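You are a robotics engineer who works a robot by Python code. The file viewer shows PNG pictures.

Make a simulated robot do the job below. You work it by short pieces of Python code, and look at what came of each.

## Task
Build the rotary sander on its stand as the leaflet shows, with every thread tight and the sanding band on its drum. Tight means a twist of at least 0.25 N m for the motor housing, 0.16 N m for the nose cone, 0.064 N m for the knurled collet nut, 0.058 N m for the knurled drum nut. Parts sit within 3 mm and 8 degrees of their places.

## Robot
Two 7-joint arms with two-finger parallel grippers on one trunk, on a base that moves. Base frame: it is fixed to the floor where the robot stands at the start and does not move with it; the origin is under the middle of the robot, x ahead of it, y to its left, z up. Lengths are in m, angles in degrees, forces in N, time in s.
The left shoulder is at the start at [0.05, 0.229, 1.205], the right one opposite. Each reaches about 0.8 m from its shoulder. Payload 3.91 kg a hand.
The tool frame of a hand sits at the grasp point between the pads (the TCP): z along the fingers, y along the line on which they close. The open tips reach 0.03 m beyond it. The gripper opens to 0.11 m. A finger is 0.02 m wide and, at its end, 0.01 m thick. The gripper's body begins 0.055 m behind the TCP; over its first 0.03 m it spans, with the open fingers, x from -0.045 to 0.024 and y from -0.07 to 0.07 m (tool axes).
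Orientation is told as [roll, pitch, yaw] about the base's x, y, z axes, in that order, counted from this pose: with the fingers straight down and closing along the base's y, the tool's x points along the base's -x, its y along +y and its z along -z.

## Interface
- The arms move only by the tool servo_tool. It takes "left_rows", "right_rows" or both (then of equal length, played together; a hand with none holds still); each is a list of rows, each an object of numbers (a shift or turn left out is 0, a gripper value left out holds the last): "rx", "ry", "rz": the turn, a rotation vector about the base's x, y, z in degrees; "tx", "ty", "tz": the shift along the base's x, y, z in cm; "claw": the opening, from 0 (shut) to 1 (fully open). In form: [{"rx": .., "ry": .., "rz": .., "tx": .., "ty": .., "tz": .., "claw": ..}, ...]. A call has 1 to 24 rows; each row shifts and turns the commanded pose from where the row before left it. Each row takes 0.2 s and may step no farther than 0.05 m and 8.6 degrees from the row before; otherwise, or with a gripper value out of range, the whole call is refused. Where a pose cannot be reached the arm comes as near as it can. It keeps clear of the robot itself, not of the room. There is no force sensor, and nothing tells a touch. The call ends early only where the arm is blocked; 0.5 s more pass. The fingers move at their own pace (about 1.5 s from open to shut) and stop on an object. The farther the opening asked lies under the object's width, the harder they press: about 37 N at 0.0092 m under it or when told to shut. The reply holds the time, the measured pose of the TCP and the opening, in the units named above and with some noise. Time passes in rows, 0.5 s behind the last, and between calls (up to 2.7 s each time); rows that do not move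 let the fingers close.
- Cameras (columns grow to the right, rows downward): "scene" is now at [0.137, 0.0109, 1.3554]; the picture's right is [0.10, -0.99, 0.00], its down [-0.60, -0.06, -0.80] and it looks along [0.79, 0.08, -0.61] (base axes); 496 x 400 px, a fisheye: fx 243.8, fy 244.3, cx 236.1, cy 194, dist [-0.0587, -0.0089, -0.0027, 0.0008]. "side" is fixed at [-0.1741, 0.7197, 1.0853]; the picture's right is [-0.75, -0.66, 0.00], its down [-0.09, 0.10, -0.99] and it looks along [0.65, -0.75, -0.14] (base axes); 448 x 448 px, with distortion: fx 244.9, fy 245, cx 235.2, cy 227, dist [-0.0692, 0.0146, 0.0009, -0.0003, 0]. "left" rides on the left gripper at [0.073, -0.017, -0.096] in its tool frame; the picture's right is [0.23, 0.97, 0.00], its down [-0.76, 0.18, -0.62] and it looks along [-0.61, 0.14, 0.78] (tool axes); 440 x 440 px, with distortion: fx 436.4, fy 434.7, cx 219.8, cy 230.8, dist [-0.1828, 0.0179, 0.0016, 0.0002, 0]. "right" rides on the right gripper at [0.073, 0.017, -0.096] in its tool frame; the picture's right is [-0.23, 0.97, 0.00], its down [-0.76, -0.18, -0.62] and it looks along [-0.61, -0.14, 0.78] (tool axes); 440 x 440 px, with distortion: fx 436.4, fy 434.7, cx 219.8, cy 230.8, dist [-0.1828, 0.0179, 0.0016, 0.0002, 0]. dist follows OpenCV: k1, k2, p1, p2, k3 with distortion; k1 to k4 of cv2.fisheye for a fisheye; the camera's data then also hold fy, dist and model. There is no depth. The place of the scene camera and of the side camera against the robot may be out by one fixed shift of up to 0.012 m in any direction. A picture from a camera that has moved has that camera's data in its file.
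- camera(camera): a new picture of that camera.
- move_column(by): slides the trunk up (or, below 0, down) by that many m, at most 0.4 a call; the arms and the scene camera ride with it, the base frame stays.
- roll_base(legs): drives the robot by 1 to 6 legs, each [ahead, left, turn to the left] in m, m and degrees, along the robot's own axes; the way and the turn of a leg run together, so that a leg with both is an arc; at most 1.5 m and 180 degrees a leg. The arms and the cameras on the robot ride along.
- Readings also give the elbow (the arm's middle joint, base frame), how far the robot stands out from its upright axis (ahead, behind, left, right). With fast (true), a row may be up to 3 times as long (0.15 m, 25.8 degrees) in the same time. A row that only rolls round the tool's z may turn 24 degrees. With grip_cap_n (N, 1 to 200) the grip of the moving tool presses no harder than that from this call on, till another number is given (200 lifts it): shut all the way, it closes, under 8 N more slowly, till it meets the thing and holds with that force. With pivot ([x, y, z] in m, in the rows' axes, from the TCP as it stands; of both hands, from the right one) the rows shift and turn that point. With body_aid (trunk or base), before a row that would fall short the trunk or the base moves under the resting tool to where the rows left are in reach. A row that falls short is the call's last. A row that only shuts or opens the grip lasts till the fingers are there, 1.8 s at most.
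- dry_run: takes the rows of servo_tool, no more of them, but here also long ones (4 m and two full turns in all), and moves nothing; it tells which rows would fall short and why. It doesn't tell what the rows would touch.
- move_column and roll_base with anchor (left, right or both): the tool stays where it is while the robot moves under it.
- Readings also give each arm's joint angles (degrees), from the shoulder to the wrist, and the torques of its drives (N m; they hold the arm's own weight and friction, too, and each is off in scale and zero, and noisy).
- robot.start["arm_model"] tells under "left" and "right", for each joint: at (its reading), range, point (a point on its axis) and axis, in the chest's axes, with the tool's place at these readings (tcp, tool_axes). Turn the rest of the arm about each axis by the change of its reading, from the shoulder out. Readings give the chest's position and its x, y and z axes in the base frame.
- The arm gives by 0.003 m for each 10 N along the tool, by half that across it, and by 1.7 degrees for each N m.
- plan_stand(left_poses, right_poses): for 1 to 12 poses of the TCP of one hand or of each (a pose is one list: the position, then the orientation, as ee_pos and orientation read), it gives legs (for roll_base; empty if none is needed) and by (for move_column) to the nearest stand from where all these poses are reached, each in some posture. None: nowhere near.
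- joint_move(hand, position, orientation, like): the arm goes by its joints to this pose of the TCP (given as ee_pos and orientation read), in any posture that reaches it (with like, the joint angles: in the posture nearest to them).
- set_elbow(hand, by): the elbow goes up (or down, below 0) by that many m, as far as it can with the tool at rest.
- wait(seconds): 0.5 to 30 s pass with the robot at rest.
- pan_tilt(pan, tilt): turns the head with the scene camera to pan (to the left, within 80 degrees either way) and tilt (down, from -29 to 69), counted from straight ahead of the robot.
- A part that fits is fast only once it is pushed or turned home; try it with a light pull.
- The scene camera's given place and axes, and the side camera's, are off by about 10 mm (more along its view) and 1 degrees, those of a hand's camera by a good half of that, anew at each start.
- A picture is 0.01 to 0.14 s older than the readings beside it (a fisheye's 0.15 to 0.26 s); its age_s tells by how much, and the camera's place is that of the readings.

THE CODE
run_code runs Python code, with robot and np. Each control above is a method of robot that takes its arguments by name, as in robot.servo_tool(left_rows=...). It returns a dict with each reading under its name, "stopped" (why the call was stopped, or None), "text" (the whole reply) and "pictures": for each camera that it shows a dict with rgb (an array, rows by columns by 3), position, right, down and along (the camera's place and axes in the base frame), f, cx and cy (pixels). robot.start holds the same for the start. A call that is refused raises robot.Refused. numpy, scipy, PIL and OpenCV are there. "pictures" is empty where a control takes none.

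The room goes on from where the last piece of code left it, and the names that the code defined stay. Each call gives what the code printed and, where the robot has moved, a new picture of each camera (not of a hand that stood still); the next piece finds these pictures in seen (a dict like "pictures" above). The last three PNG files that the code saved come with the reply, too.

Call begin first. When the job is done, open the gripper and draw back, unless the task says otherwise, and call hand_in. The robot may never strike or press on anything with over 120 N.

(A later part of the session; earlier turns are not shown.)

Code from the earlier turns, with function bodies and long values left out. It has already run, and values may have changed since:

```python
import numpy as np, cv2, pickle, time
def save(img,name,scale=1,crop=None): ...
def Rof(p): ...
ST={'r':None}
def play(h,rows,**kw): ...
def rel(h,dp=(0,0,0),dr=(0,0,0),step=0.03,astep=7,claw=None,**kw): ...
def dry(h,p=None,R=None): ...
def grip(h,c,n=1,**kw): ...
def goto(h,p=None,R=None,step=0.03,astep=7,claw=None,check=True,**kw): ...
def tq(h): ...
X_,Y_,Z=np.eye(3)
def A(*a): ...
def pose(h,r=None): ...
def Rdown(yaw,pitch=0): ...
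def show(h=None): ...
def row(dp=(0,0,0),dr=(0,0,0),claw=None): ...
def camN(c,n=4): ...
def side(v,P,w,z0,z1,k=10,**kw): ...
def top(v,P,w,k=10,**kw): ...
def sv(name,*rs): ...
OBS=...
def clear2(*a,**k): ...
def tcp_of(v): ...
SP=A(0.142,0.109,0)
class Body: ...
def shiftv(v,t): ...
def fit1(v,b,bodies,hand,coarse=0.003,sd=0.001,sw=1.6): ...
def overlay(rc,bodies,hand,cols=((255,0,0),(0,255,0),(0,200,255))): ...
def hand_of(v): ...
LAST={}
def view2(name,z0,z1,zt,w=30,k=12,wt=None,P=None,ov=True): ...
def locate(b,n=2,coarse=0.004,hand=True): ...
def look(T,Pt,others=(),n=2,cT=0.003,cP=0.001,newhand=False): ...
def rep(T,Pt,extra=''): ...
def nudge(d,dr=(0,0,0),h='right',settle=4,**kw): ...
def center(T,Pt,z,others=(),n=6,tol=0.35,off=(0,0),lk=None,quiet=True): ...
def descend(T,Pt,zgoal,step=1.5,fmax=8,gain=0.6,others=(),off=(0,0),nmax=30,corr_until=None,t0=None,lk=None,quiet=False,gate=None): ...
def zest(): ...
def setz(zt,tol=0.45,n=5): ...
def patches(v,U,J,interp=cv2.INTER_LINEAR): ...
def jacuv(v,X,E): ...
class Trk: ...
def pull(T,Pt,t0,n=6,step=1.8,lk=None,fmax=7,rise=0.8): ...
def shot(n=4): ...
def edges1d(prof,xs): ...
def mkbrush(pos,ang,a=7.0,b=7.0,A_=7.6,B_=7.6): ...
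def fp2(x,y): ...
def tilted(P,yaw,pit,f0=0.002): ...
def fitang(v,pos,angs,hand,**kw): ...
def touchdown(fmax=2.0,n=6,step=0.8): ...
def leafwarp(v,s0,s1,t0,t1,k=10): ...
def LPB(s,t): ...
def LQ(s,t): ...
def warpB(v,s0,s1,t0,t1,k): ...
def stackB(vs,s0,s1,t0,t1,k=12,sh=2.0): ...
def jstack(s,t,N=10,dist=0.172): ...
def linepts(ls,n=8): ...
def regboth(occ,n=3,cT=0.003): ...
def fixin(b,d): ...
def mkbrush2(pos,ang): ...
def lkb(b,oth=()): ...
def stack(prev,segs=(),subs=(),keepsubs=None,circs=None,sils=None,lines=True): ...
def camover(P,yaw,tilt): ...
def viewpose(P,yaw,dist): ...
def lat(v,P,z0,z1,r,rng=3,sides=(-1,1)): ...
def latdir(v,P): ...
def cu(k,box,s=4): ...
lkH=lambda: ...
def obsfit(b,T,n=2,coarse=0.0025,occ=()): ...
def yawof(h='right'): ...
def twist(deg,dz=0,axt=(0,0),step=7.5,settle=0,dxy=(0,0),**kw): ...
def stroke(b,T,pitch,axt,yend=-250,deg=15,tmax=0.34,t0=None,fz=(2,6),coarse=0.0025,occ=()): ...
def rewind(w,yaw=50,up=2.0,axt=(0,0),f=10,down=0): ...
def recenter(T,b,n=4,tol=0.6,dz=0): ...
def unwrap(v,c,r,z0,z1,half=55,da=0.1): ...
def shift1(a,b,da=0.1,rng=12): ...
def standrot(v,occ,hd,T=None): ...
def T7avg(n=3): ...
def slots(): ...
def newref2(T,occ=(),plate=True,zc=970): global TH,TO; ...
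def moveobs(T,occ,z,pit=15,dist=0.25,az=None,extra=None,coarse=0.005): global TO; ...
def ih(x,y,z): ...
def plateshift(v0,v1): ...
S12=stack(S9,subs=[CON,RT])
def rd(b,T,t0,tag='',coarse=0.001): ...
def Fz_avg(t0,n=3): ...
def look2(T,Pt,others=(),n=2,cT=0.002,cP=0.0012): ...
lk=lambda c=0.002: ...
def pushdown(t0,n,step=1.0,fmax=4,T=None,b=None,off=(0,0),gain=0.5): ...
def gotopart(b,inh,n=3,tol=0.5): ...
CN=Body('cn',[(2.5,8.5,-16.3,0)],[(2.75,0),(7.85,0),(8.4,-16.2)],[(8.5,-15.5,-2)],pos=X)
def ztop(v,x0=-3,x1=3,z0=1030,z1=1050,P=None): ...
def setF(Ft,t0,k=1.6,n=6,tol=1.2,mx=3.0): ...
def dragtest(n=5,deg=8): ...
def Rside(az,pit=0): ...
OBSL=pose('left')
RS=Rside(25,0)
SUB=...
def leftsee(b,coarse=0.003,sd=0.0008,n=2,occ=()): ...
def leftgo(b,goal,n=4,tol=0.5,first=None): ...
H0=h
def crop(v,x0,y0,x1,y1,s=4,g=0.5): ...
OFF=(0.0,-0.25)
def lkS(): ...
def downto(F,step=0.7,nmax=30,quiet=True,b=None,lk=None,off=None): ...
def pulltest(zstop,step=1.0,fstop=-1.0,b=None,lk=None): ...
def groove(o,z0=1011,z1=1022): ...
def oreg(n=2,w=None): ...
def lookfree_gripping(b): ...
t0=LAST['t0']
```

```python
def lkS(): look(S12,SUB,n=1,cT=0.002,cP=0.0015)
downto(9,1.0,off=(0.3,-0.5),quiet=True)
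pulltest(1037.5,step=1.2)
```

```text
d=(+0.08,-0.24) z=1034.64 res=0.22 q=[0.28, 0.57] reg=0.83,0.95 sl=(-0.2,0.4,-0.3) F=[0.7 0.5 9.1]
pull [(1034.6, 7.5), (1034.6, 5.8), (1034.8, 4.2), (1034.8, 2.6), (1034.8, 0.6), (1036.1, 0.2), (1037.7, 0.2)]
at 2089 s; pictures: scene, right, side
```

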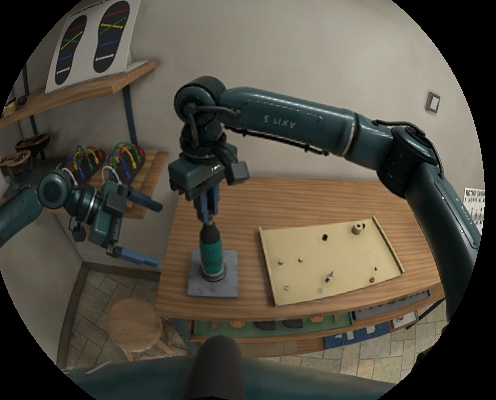

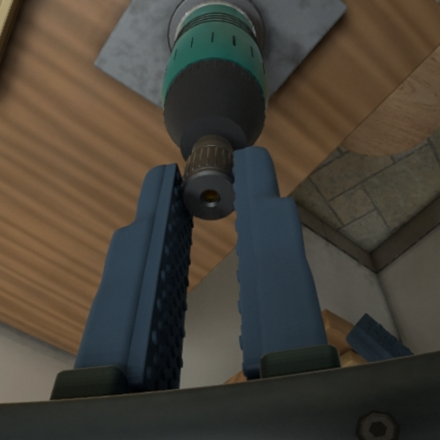

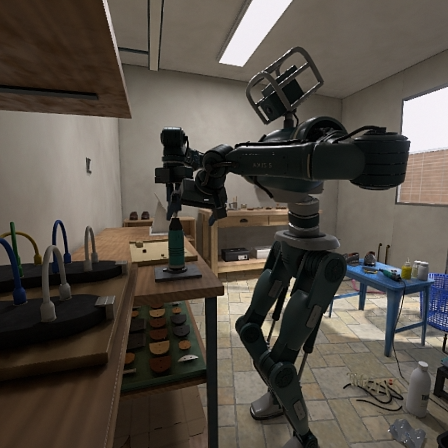

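```python
downto(1.0,0.8);nudge(Z*0.0005)
grip('right',0.22);gotopart(SUB,ih(0,0,19.8));t0=tq('right')
grip('right',0.0,grip_cap_n=200);look(S12,SUB,n=2,cT=0.002,cP=0.002,newhand=True);rep(S12,SUB)
def axtof(b):
    h=camN('right',1);p,R=tcp_of(h);return (R.T@(h['position']+Rof(h)@b.inhand-p))[:2]*1000
axt=axtof(SUB);print(axt)
for rep_ in range(2):
    setF(8,t0);out=[]
    for i in range(7):
        r=twist(40,axt=axt,step=8);out.append((int(yawof()),r['right_joint torques'][6],round(float(Fz_avg(t0,1)[2]),1)))
    print(out);setF(0,t0);fz=[]
    for i in range(3):
        nudge(Z*0.001);fz.append((round(float(Fz_avg(t0,2)[2]),1),float(pose('right')[0][2])))
    print(fz)
    twist(-(50-yawof()),axt=axt,step=12)
    look(S12,SUB,n=1,cT=0.003,cP=0.002);rep(S12,SUB,f'F={np.round(Fz_avg(t0,3),1)}')
    if Fz_avg(t0,3)[2]<-1.2: break
    downto(0.5,0.8)
```

```text
d=(+0.55,-1.12) z=1034.80 res=0.13 q=[0.33, 0.59] reg=0.8,0.95 sl=(0.1,-0.0,0.1) F=[0.4 0.9 1.5]
e [ 1.12 -0.33  0.49]
e [0.57 0.12 0.47]
e [0.67 0.14 0.53]
d=(-0.57,-0.78) z=1034.83 res=0.03 q=[0.49, 0.67] reg=0.8,0.92 sl=(-1.5,1.2,-1.0) 
[-0.6723 -0.0751]
[(10, 0.23, 6.3), (-30, 0.2, 7.0), (-69, 0.19, 6.6), (-109, 0.21, 8.4), (-149, 0.18, 8.2), (-189, 0.18, 6.4), (-229, 0.22, 7.6)]
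[(-0.2, 1.0542), (-0.1, 1.0542), (-0.2, 1.055)]
d=(+0.06,+0.00) z=1036.63 res=0.02 q=[0.49, 0.66] reg=0.8,0.89 sl=(-0.2,0.3,-0.4) F=[0.  0.1 0.1]
d=(-0.90,+0.54) z=1034.82 res=0.09 q=[0.5, 0.72] reg=0.82,0.94 sl=(-0.1,0.1,-0.4) F=[-0.2  0.   1.5]
[(10, 0.17, 8.7), (-29, 0.18, 10.0), (-70, 0.19, 10.0), (-109, 0.19, 8.8), (-149, 0.23, 9.8), (-189, 0.19, 10.5), (-229, 0.19, 10.1)]
[(-0.5, 1.0546), (-0.4, 1.0547), (-0.3, 1.0572)]
d=(+0.71,+0.21) z=1038.28 res=0.06 q=[0.56, 0.69] reg=0.79,0.87 sl=(0.1,-0.2,0.3) F=[-0.8  0.7 -0.4]
d=(+0.38,+0.62) z=1034.76 res=0.03 q=[0.5, 0.67] reg=0.8,0.93 sl=(0.1,-0.1,0.2) F=[-0.5  0.1  0.5]
at 2160 s; pictures: scene, side
```

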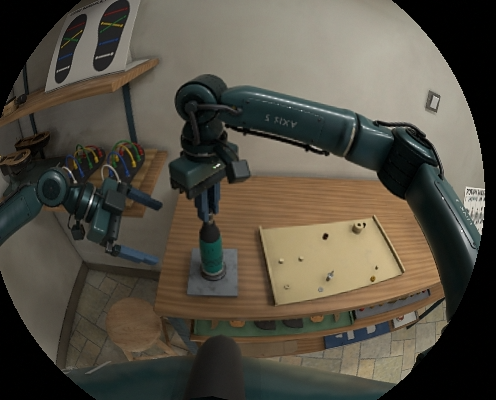

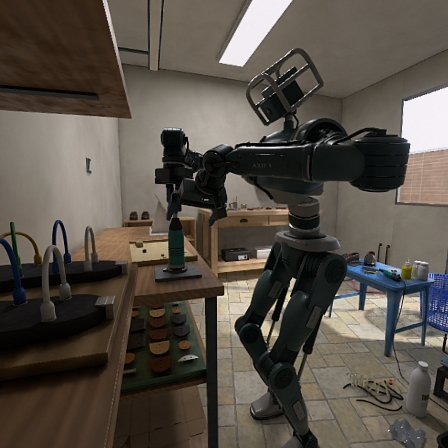

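```python
rel('right',Z*0.014,step=0.003)
goto('right',A(0.141,0.111,1.125),Rdown(50),step=0.01)
twist(100,axt=axt,step=12)
goto('right',A(0.141,0.111,1.125),Rdown(-50))
pr,Rr=pose('right');PP=A(pr[0],pr[1],pr[2]-0.0485)
goto('left',PP-RS[:,2]*0.095,RS,step=0.015,astep=5,claw=0.3)
goto('left',PP-RS[:,2]*0.06,RS,step=0.01)
SUB.circs=np.array([(8.47,-16.76),(7.0,-29.2),(3.1,-29.2)]);SUB.sils=np.array([(8.55,-16,-11),(6.98,-28.6,-21.5)])
print(leftgo(SUB,(-29.3,0,20)))
twist(195,axt=axt,step=12)
print(leftgo(SUB,(-29.3,0,20)))
show()
sv('a.png',overlay(side(LAST['lo'],SUB.pos,25,SUB.pos[2]*1000-45,SUB.pos[2]*1000+10,10),[SUB],hand_of(LAST['lo'])))
```

```text
[-28.1   1.3  61.1] [-0.1  0.5  0.4] 0.57
[-31.5   0.1  20.3] [-0.6 -0.2  1.5] 0.52
[-30.8  -0.8  20.1] [-0.6  0.   0.7] 0.56
[-29.7   0.5  19.6] [-0.8  0.5  0.7] 0.55
[-29.6942   0.4698  19.5974]
[-29.5   0.3  19.2] [ 0.2  0.6 -0.3] 0.5
[-28.7  -0.2  19.9] [ 0.5 -0.2  0.1] 0.49
[-28.2  -0.2  20.1] [ 0.6 -0.2 -0.2] 0.5
[-29.4   0.3  19.2] [-0.2  0.9  0.1] 0.5
[-29.3548   0.282   19.207 ]
left [ 123.2  102.4 1077.1] [-83.2 -89.8  18.3] w 0.0331 q [ 40  55 -59 121 126  -7 -65] el [-0.29 -0.15  1.07]
right [ 141.4  110.1 1126. ] [ -0.1  -0.1 115. ] w 0.0157 q [ 114    5 -102   81  -65   85  137] el [0.42 0.   1.33]
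at 2181 s; pictures: scene, right, left, side, a.png
```

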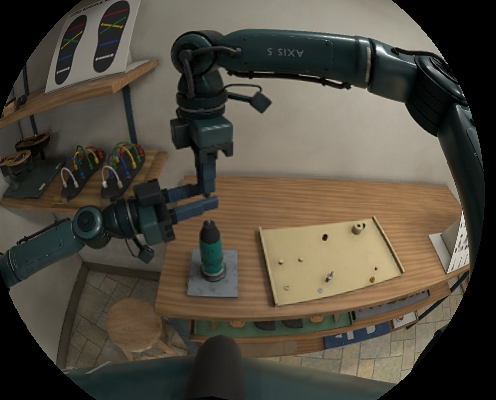

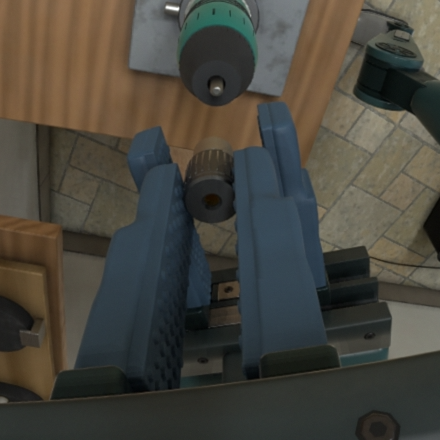

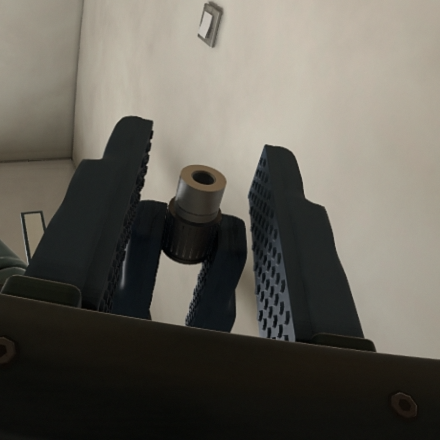

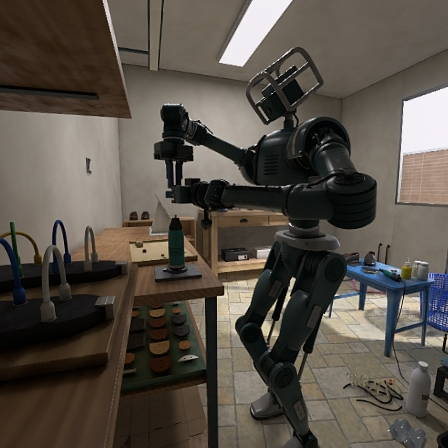

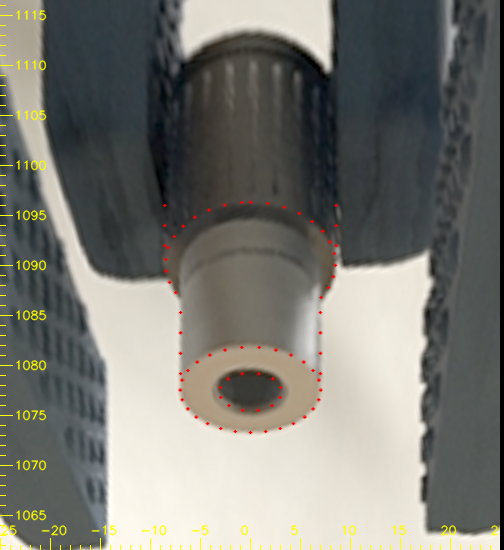

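```python
T=[]
for i in range(3):
    r=twist(-3,axt=axt);T.append(r['right_joint torques'][6])
print('free',T)
t0=tq('right')
grip('left',0.0,grip_cap_n=8);print(ST['r']['left_gripper_width'],Fz_avg(t0,2))
grip('left',0.0,grip_cap_n=200);print(ST['r']['left_gripper_width'],Fz_avg(t0,2))
LOG=[]
for i in range(24):
    r=twist(-3,axt=axt);LOG.append((round(float(yawof()),1),r['right_joint torques'][6]))
print(LOG,Fz_avg(t0,2))
```

```text
free [0.08, 0.15, 0.11]
0.0134 [ 1.0693 -0.0122 -0.0536]
0.0128 [ 1.0399 -1.1417 -0.1651]
[(-233.5, -0.04), (-230.2, -0.02), (-227.1, 0.01), (-224.3, 0.11), (-221.3, 0.02), (-218.2, 0.12), (-215.3, 0.11), (-212.2, 0.18), (-209.1, 0.1), (-206.2, 0.16), (-203.1, 0.11), (-200.2, 0.11), (-197.1, 0.19), (-194.3, 0.14), (-191.1, 0.19), (-188.1, 0.11), (-184.9, 0.13), (-182.1, 0.11), (-179.3, 0.11), (-176.1, 0.13), (-173.1, 0.1), (-170.0, 0.09), (-167.1, 0.09), (-164.1, 0.11)] [-1.2566  0.5939 -1.871 ]
at 2199 s; pictures: scene, right, left, side
```

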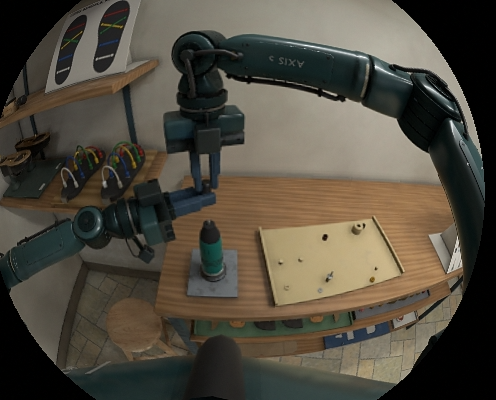

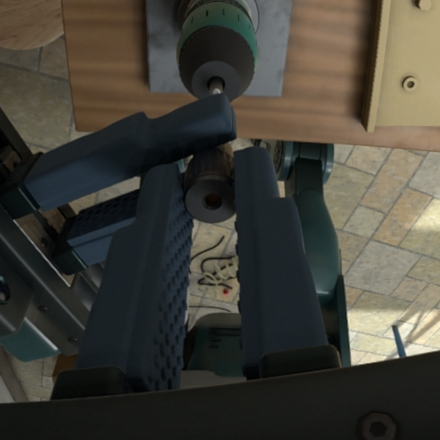

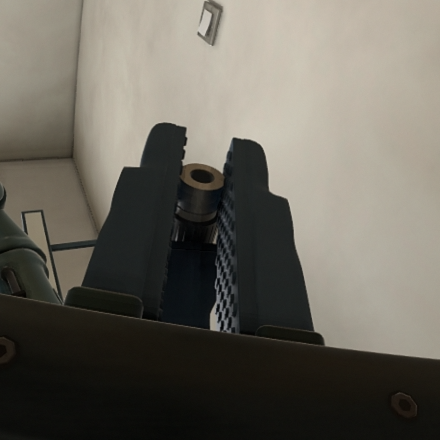

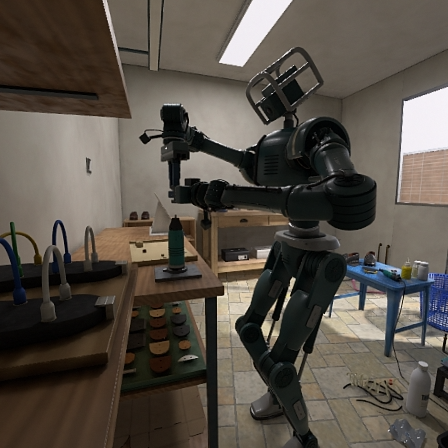

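```python
def unstroke(yend=50,deg=36):
    out=[];n=0
    while yawof()<yend-3:
        d=min(deg,yend-yawof());f=Fz_avg(t0,1)
        r=twist(-d,dz=-d/360-np.clip(f[2]+0.5,-3,3)*0.12,axt=axt,step=9);n+=d
        out.append((int(yawof()),r['right_joint torques'][6],np.round(f,1).tolist()))
    print(out);return n
tot=72
tot+=unstroke();print(tot,pose('right')[0])
grip('right',0.25)
twist(295,axt=axt,step=20)
x=leftsee(SUB);print(x,pose('right')[0])
h=camN('right',2);save(np.hstack([crop(h,140,110,280,250,5),crop(LAST['lo'],130,130,270,270,5)]),'a.png')
```

```text
[(-127, 0.1, [-0.3, 0.0, -1.9]), (-92, 0.17, [-0.3, 2.7, -1.6]), (-56, 0.11, [1.6, 4.2, -0.0]), (-20, 0.13, [1.0, 4.6, 0.0]), (16, 0.11, [-0.4, 8.7, 0.6]), (49, 0.1, [-2.6, 7.1, -1.1])]
285.8 [0.141  0.1093 1.1267]
(array([-28.3343,  -0.3489,  18.0075]), array([-0.5, -0.7, -0.5]), 0.4) [0.1413 0.1106 1.1256]
at 2212 s; pictures: scene, right, left, side, a.png
```

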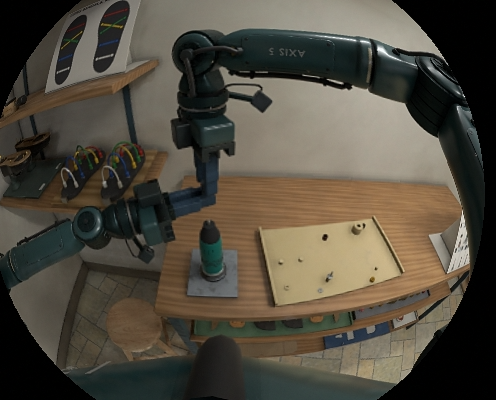

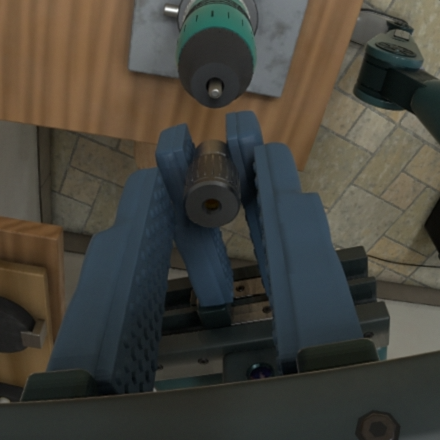

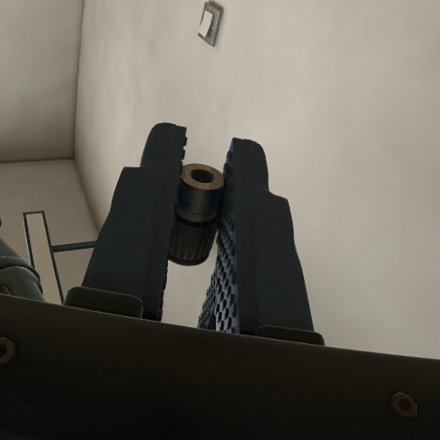

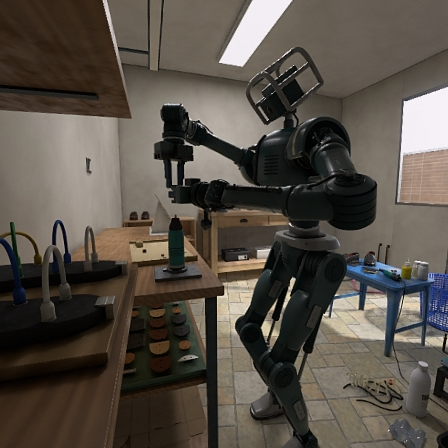

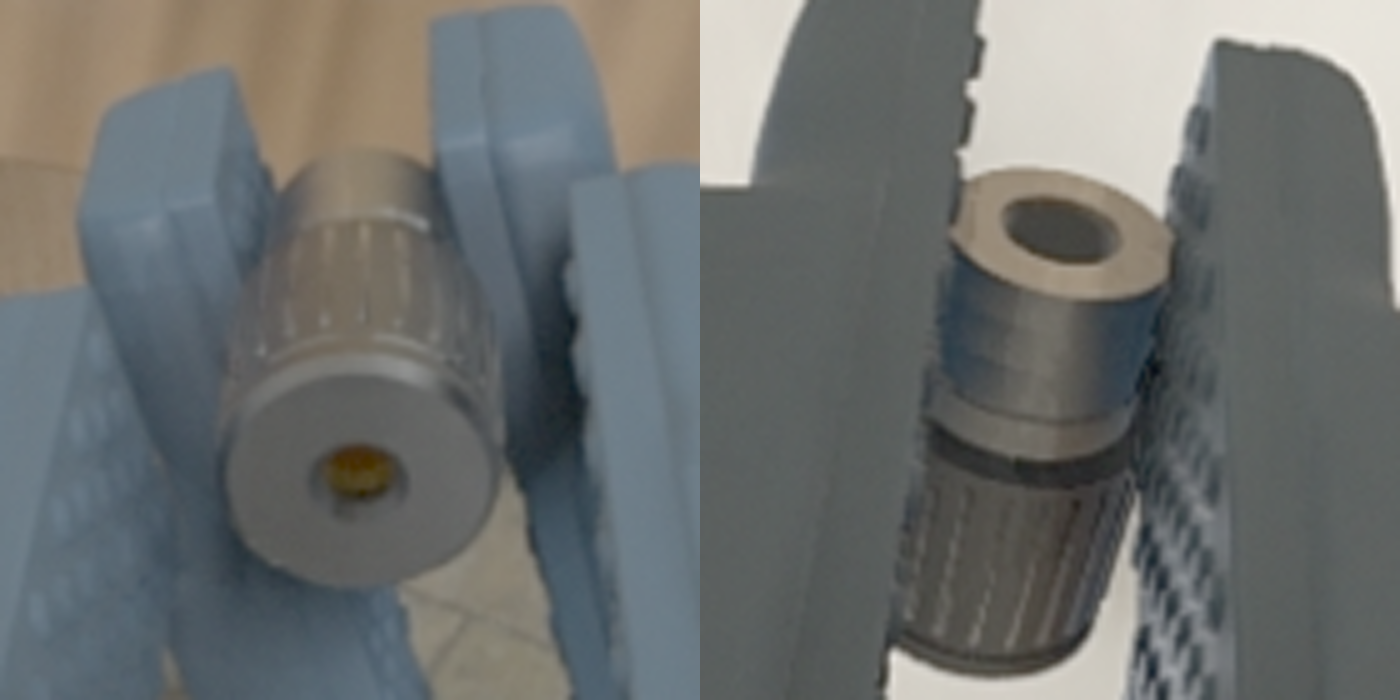

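```python
for k in range(2):
    nudge(Z*0.0004);t0=tq('right')
    grip('right',0.0,grip_cap_n=20);print(ST['r']['right_gripper_width'],Fz_avg(t0,1))
    tot+=unstroke();print(tot,pose('right')[0])
    grip('right',0.25)
    twist(295,axt=axt,step=20)
x=leftsee(SUB);print(x,pose('right')[0])
h=camN('right',2);save(np.hstack([crop(h,140,110,280,250,5),crop(LAST['lo'],130,130,270,270,5)]),'a.png')
```

```text
0.0163 [0.3849 1.1305 0.3481]
[(-209, 0.14, [-0.4, 1.7, 0.5]), (-173, 0.12, [-0.9, 2.9, 0.1]), (-137, 0.09, [-3.3, 4.1, -1.0]), (-101, 0.13, [-3.2, 4.3, 0.0]), (-65, 0.11, [-3.4, 4.2, -0.8]), (-29, 0.1, [-3.0, 4.6, -0.7]), (6, 0.12, [-2.1, 3.3, -1.4]), (42, 0.11, [-1.9, 4.9, -0.8]), (50, 0.14, [-0.8, 5.4, 0.1])]
581.3 [0.1428 0.1086 1.1267]
0.0159 [ 0.4632 -0.0923 -0.0139]
[(-209, 0.1, [-0.6, 0.5, -0.2]), (-173, 0.15, [-1.3, 3.6, -0.2]), (-137, 0.13, [-3.0, 1.4, 0.5]), (-100, 0.16, [-3.0, 3.2, 0.8]), (-64, 0.08, [-4.1, 3.7, 0.7]), (-29, 0.13, [-4.5, 3.8, 0.6]), (7, 0.11, [-1.3, 3.3, -0.9]), (43, 0.12, [0.2, 3.7, -0.7]), (49, 0.11, [0.4, 4.6, -1.0])]
876.1999999999999 [0.1417 0.1098 1.1272]
(array([-31.0525,   0.3547,  22.0993]), array([ 0.7,  1.3, -2.1]), 0.33) [0.1428 0.1105 1.1292]
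at 2251 s; pictures: scene, left, side, a.png
```

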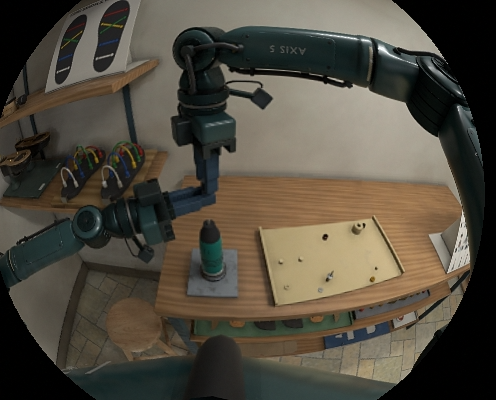

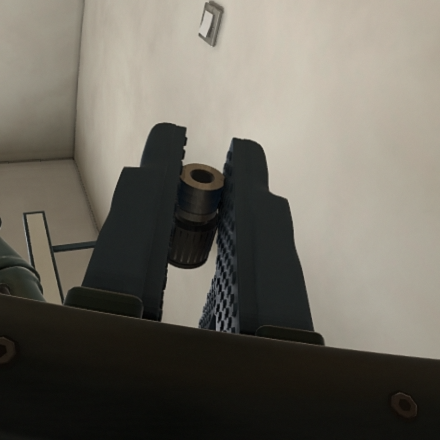

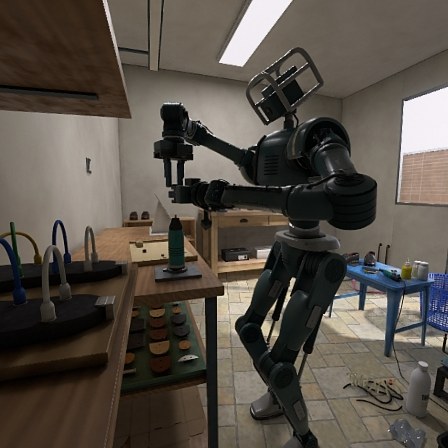

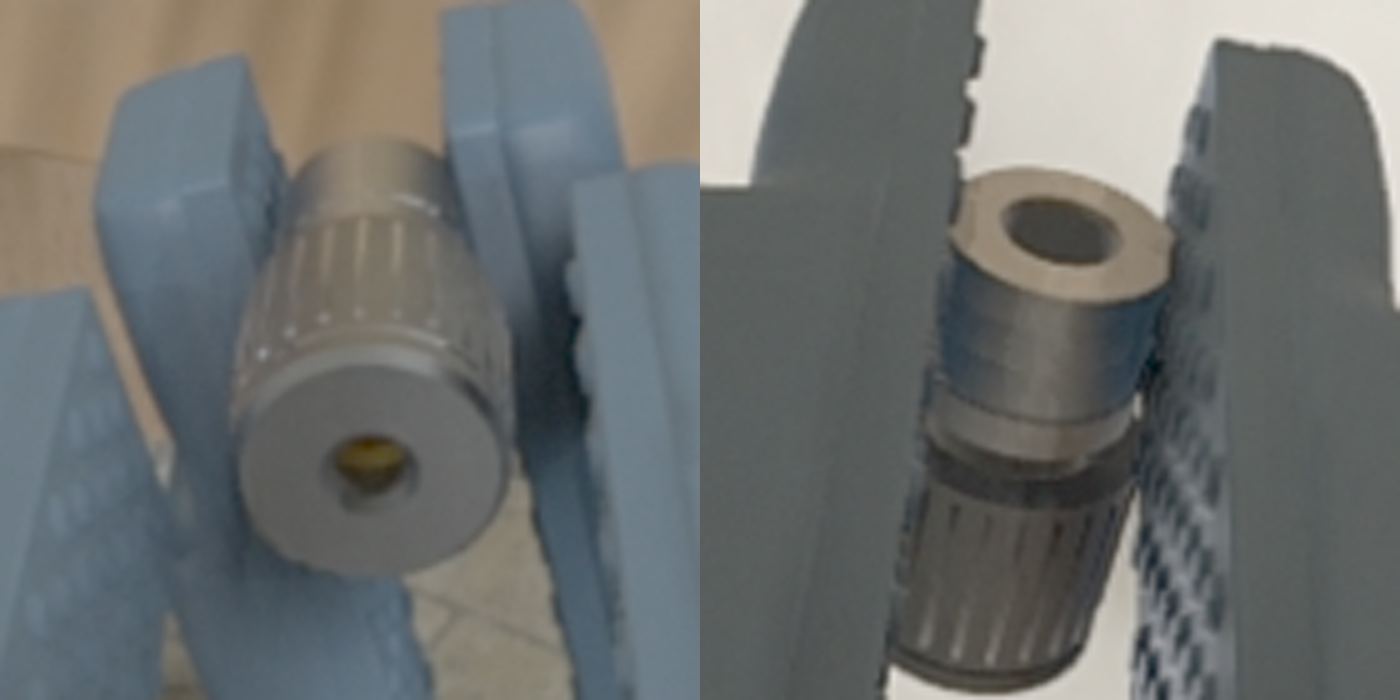

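```python
t0=tq('right')
grip('right',0.0,grip_cap_n=20);print(ST['r']['right_gripper_width'],Fz_avg(t0,1))
tot+=unstroke();print(tot,pose('right')[0])
for i in range(10):
    nudge(Z*0.001);f=Fz_avg(t0,1);print(np.round(f,1),pose('right')[0])
    if f[2]<-4.5: break
h=camN('right',2);o=camN('left',2);save(np.hstack([crop(h,140,110,280,250,5),crop(o,120,140,260,300,5)[:700]]),'a.png')
```

```text
0.0163 [ 0.8861 -0.8123 -1.2336]
[(-209, 0.11, [0.2, -0.6, -0.9]), (-173, 0.21, [-0.6, 1.7, -1.4]), (-136, 0.13, [1.3, 3.3, -0.6]), (-101, 0.09, [-3.1, 3.5, -0.4]), (-64, 0.14, [-2.9, 3.4, -0.7]), (-29, 0.13, [-2.8, 3.6, -1.0]), (7, 0.13, [-0.0, 3.1, -1.1]), (42, 0.16, [-1.9, 4.4, -0.5]), (50, 0.19, [1.1, 4.5, -0.4])]
1171.3 [0.1406 0.1095 1.1286]
[ 0.9  3.9 -1.4] [0.1421 0.1097 1.1301]
[ 0.1  4.2 -1.2] [0.1421 0.1097 1.1302]
[ 0.2  4.3 -0.6] [0.1405 0.1095 1.1323]
[ 0.   4.2 -0.9] [0.1415 0.1093 1.1328]
[ 0.7  3.2 -0.8] [0.1415 0.1085 1.1335]
[-0.   4.1 -0.9] [0.1413 0.1098 1.1349]
[-0.2  4.1 -0.7] [0.1412 0.1107 1.1351]
[ 0.3  4.4 -0.9] [0.1418 0.1095 1.1357]
[-0.2  4.2 -0.8] [0.1417 0.1094 1.1371]
[ 0.   4.8 -0.6] [0.1406 0.1112 1.1386]
at 2278 s; pictures: scene, right, left, side, a.png
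```

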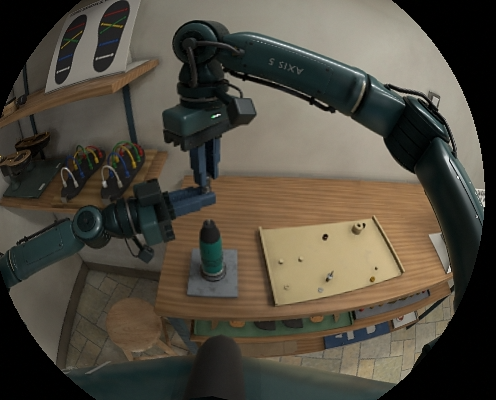

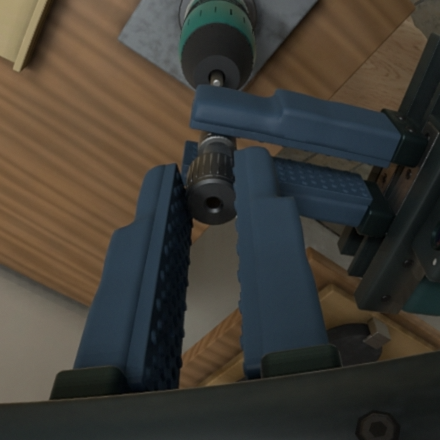

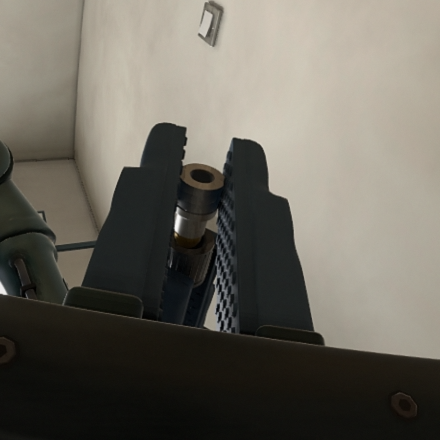

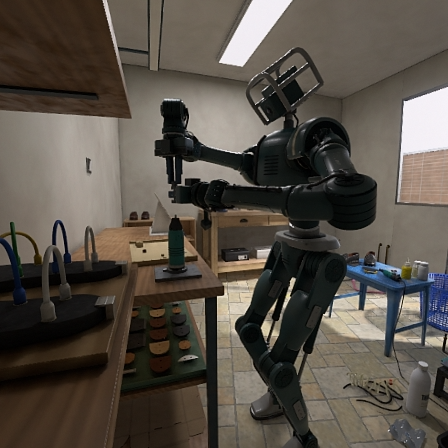

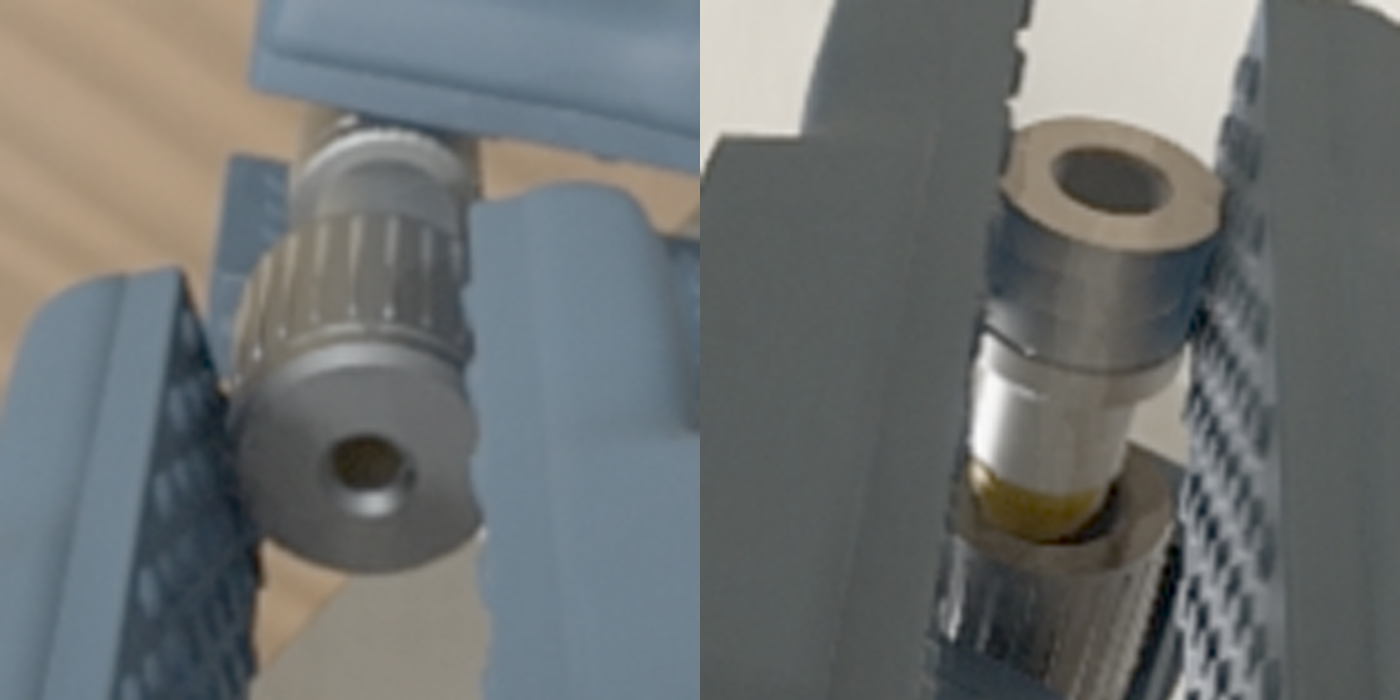

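```python
rel('right',Z*0.015,step=0.004)
PARK=A(0.372,0.212,0)
print(OBS)
print(clear2(PARK+Z*0.865,Rdown(-20),0.03,[]))
rel('right',A(0.08,0.03,0),step=0.015)
print(dry('right',PARK+Z*0.9,Rdown(-20)))
goto('right',PARK+Z*1.05,Rdown(-20),step=0.02)
goto('right',PARK+Z*0.89,Rdown(-20),step=0.02);show('right')
```

```text
{'rotor': [(np.float64(0.5741221759553363), np.float64(0.2401357024514134), 0.016, 0.853)], 'mandrel': [(0.4302, 0.0754, 0.008, 0.875)], 'peg3': [(0.5926, 0.0914, 0.0042, 0.8372)], 'peg1': [(np.float64(0.3125434822202233), np.float64(0.13800684953743264), 0.006, 0.838)], 'peg2': [(np.float64(0.36527222044650626), np.float64(0.1436779346566311), 0.006, 0.838)], 'dnut': [(np.float64(0.5647396966675121), np.float64(0.05727956802568428), 0.008, 0.837)], 'band': [(0.4548, 0.2159, 0.008, 0.842)], 'washer': [(0.4037, 0.0492, 0.007, 0.829)], 'drum': [(0.6048, 0.2502, 0.007, 0.845)]}
(41.4, 'band')
every row is in reach
right [373.7 211.  892.3] [  0.1   0.2 -19.8] w 0.0163 q [  76   32  -91   73  -99   79 -118] el [ 0.56 -0.02  1.14]
at 2286 s; pictures: scene, right, side
```

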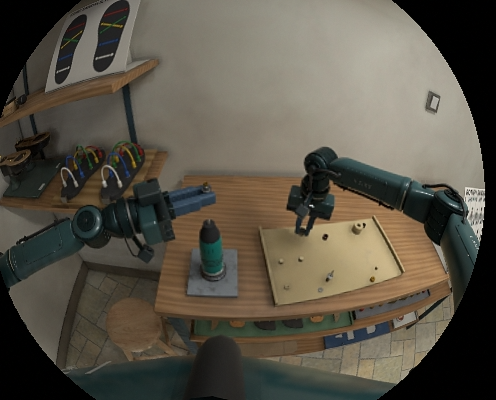

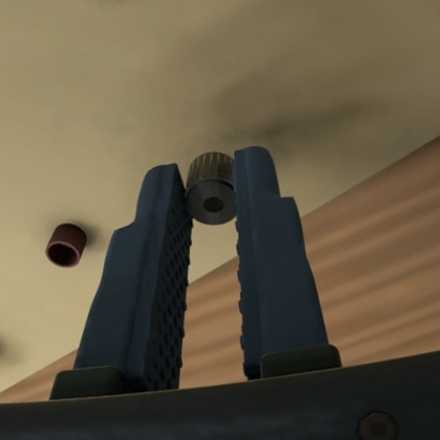

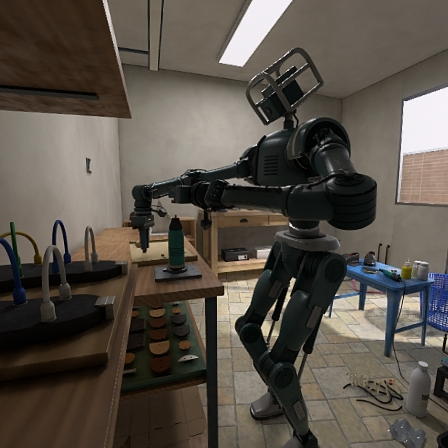

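```python
rel('right',-Z*0.02,step=0.005);nudge(-Z*0.001);t0=tq('right')
for i in range(14):
    nudge(-Z*0.0008);f=Fz_avg(t0,1);print(np.round(f,1),pose('right')[0])
    if f[2]>1.2: break
grip('right',0.26)
rel('right',Z*0.025,step=0.005)
CN.pos=A(PARK[0]+0.001,PARK[1],0.8287+0.0168)
h=locate(CN);print(CN.pos,CN.q);OBS['cnut']=[(CN.pos[0],CN.pos[1],0.009,0.846)]
sv('a.png',overlay(top(h,CN.pos,20,12),[CN],hand_of(h)))
```

```text
[-0.  -0.2 -0.2] [0.3724 0.2122 0.8697]
[-0.2  0.2 -0.2] [0.3717 0.2116 0.8691]
[ 0.6 -0.5  0.5] [0.3726 0.2123 0.8679]
[-0.  -0.1  0.1] [0.3725 0.2122 0.8679]
[ 0.1  0.  -0.1] [0.3716 0.214  0.8664]
[ 0.1  0.8 -0. ] [0.3721 0.2127 0.8666]
[ 0.1 -0.   0.3] [0.3721 0.2127 0.8666]
[ 1.2 -1.1  3.8] [0.3719 0.2139 0.8653]
[0.3715 0.2149 0.8455] 0.45
at 2301 s; pictures: scene, right, left, side, a.png
```

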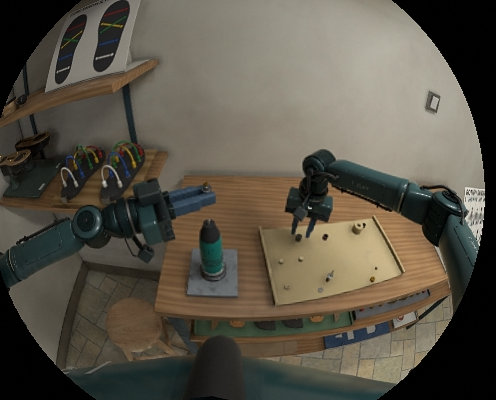

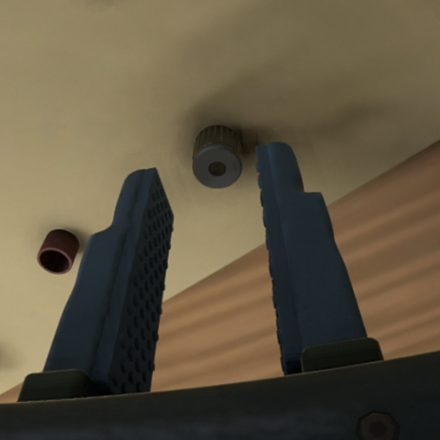

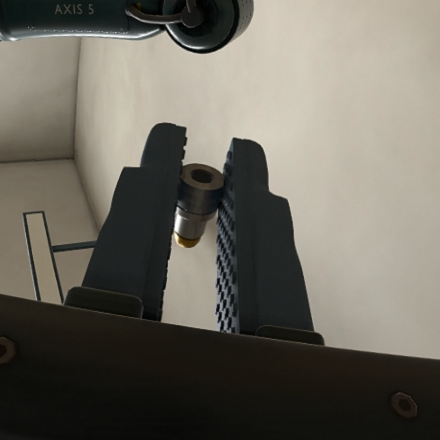

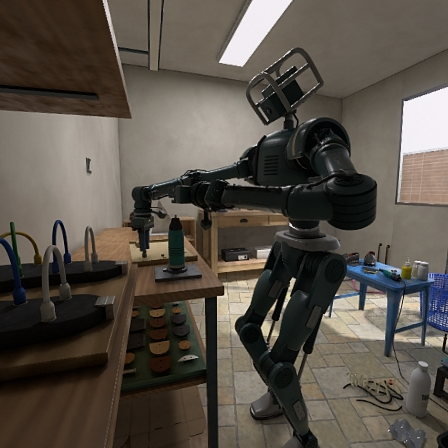

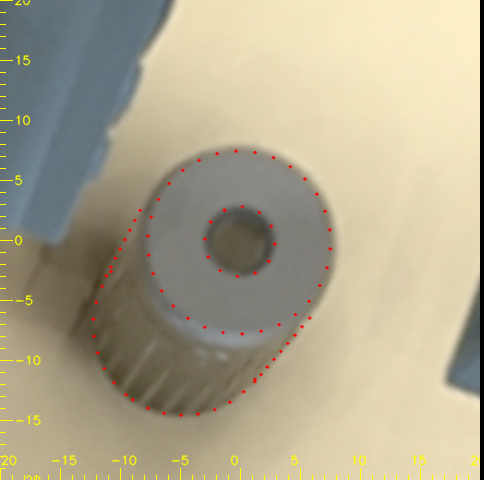

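```python
goto('right',A(0.30,0.17,1.10),Rdown(-40),step=0.025)
goto('right',A(0.20,0.13,1.16),Rdown(-65),step=0.02)
goto('right',A(0.141,0.110,1.145),Rdown(-65),step=0.012,claw=0.22)
SPC=Body('spc',[(3.5,5,-8.8,0),(0,6.9,-21,-8.8),(2,4.2,0.8,5.3,3.6)],[(1.9,5.3),(3.6,5.2),(7.03,-9.14),(7.04,-20.77)],[(4.955,-8.3,-0.7),(6.98,-20.6,-10),(4.15,1.7,3.7)])
pl,Rl=pose('left');SPC.pos=pl+Rl@A(-0.0209,0,0.0195)
def both(b,n=2,coarse=0.003):
    o=camN('left',n);h=camN('right',n);o=shiftv(o,(o['tcp'][0]-tcp_of(o)[0])/2);h=shiftv(h,(h['tcp'][0]-tcp_of(h)[0])/2)
    p0=b.pos.copy();c=Z*np.mean(b.circs[:,1])/1000;M=np.zeros((3,3));y=np.zeros(3);qs=[];rays=[]
    for v in(o,h):
        t,rms,q,H=fit1(v,b,[b],hand_of(v),coarse=coarse,sd=0.0005);X=p0+t+c;a=X-v['position'];a/=np.linalg.norm(a);m=np.eye(3)-np.outer(a,a);M+=m;y+=m@X;qs.append(round(q,2));rays.append((m,X))
    X=np.linalg.solve(M,y);b.pos=X-c;res=[round(float(np.linalg.norm(m@(X-x)))*1000,2) for m,x in rays];LAST.update(lo=o,lh=h)
    pl,Rl=tcp_of(o);pr,Rr=tcp_of(h)
    print('inL',np.round(Rl.T@(b.pos-pl)*1000,1),'inR',np.round(Rr.T@(b.pos-pr)*1000,1),qs,res)
    return Rr.T@(b.pos-pr)*1000
both(SPC);show()
sv('a.png',overlay(side(LAST['lo'],SPC.pos,18,SPC.pos[2]*1000-30,SPC.pos[2]*1000+15,12),[SPC],hand_of(LAST['lo'])),overlay(top(LAST['lh'],SPC.pos,22,12),[SPC],hand_of(LAST['lh'])))
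```

```text
inL [-20.6  -0.3  19.3] inR [-0.9  3.1 47.2] [0.6, 0.53] [0.25, 0.25]
left [ 124.   101.5 1075.8] [122.8 -89.8 172.3] w 0.0128 q [ 41  55 -60 121 130  -7 -68] el [-0.29 -0.15  1.07]
right [ 141.   105.7 1144.7] [  0.    0.  -65.4] w 0.0241 q [104   6 -85  80 -78  99 -39] el [0.42 0.01 1.28]
at 2307 s; pictures: scene, right, side, a.png
```

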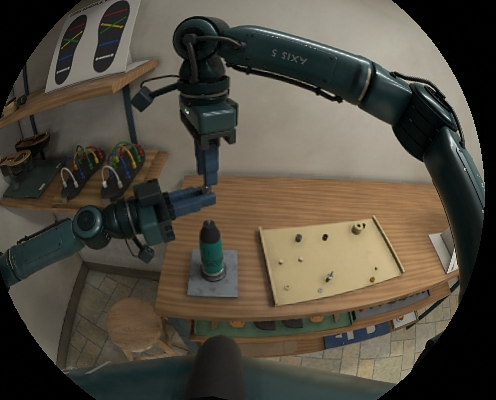

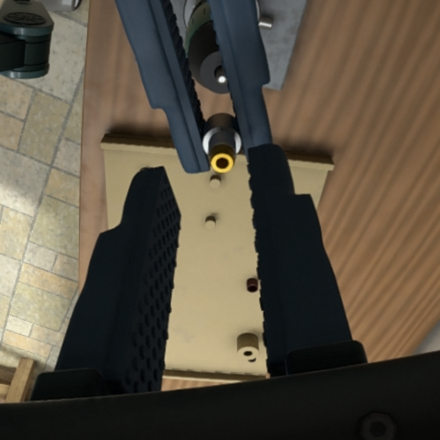

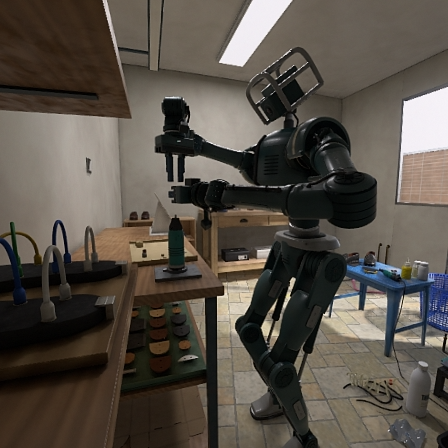

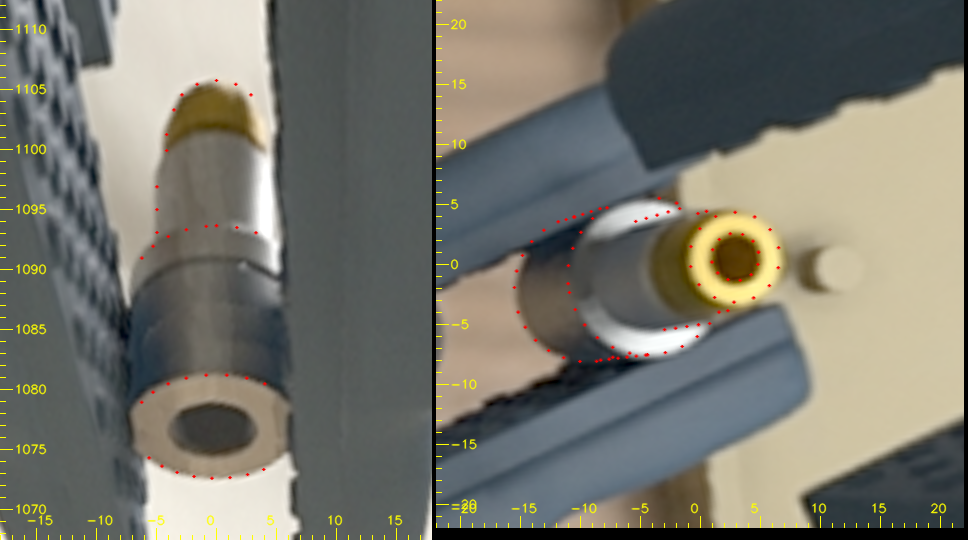

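```python
x=both(SPC,coarse=0.0015)
for i in range(4):
    e=x-A(0,0,23.0 if i else 25)
    if i>1 and np.abs(e).max()<0.7: break
    rel('right',pose('right')[1]@e/1000*(1 if i<2 else 0.7),step=0.005);play('right',[row()]*2);x=both(SPC,coarse=0.0015)
t0=tq('right')
grip('right',0.0,grip_cap_n=8);print(ST['r']['right_gripper_width'],Fz_avg(t0,2))
grip('right',0.0,grip_cap_n=25);print(ST['r']['right_gripper_width'],Fz_avg(t0,2))
both(SPC,coarse=0.0015)
sv('a.png',overlay(side(LAST['lo'],SPC.pos,18,SPC.pos[2]*1000-30,SPC.pos[2]*1000+15,12),[SPC],hand_of(LAST['lo'])),overlay(top(LAST['lh'],SPC.pos,22,12),[SPC],hand_of(LAST['lh'])))
```

```text
inL [-20.6  -0.3  19.3] inR [-1.   3.1 47.2] [0.6, 0.52] [0.24, 0.24]
inL [-20.7   0.1  19.5] inR [-0.6 -1.1 26.8] [0.58, 0.48] [0.15, 0.15]
inL [-20.3   0.1  19. ] inR [-0.4  0.8 22.1] [0.59, 0.47] [0.19, 0.19]
inL [-20.8   0.1  19.6] inR [ 0.2 -0.1 21.7] [0.6, 0.48] [0.24, 0.24]
inL [-20.4  -0.   19. ] inR [ 0.2  0.1 22.7] [0.57, 0.45] [0.05, 0.05]
0.0091 [-1.0085  0.6715  0.4777]
0.0089 [-0.6354  0.2454  0.3076]
inL [-20.6   0.4  19.2] inR [ 0.1 -0.4 22.7] [0.54, 0.48] [0.37, 0.37]
at 2315 s; pictures: scene, right, side, a.png
```

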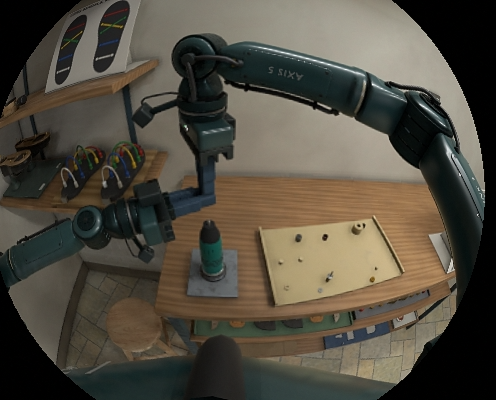

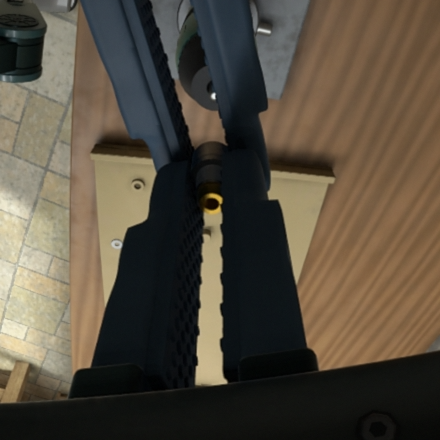

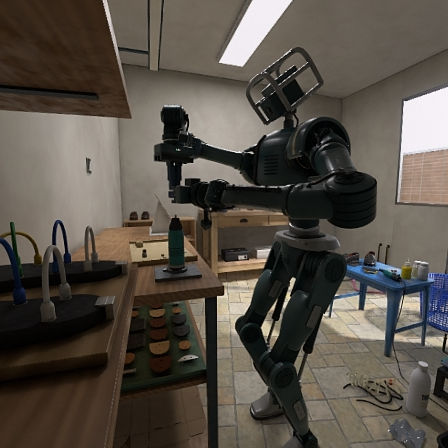

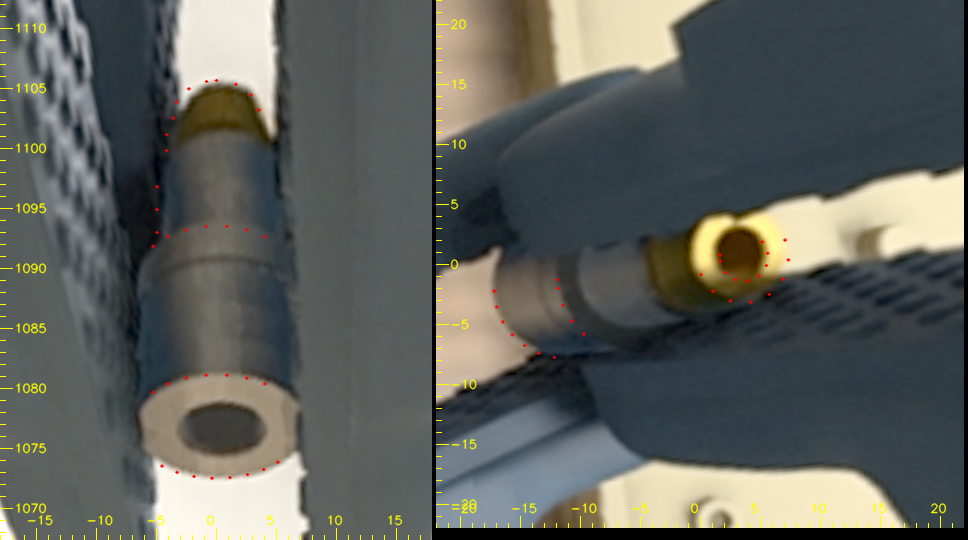

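```python
SPC.inhand=ih(0.1,0,22.7)
grip('left',0.3)
rel('left',-pose('left')[1][:,2]*0.075,step=0.01)
goto('left',*OBSL,step=0.015,astep=5,claw=1.0);goto('left',*OBSL)
twist(-(50-yawof()),step=12)
goto('right',A(SP[0],SP[1],1.072),Rdown(50),step=0.008);goto('right',A(SP[0]-0.001,SP[1]+0.0015,1.068),Rdown(50))
LAST.pop('opos',None)
look(S12,SPC,n=3,cT=0.004,cP=0.002,newhand=True);rep(S12,SPC)
view2('a.png',995,1060,SPC.pos[2]*1000,w=22,k=10)
```

```text
d=(+0.74,-1.45) z=1046.01 res=0.36 q=[0.41, 0.8] reg=0.86,0.86 sl=(-0.1,-0.2,0.4)
at 2325 s; pictures: scene, right, left, side, a.png
```

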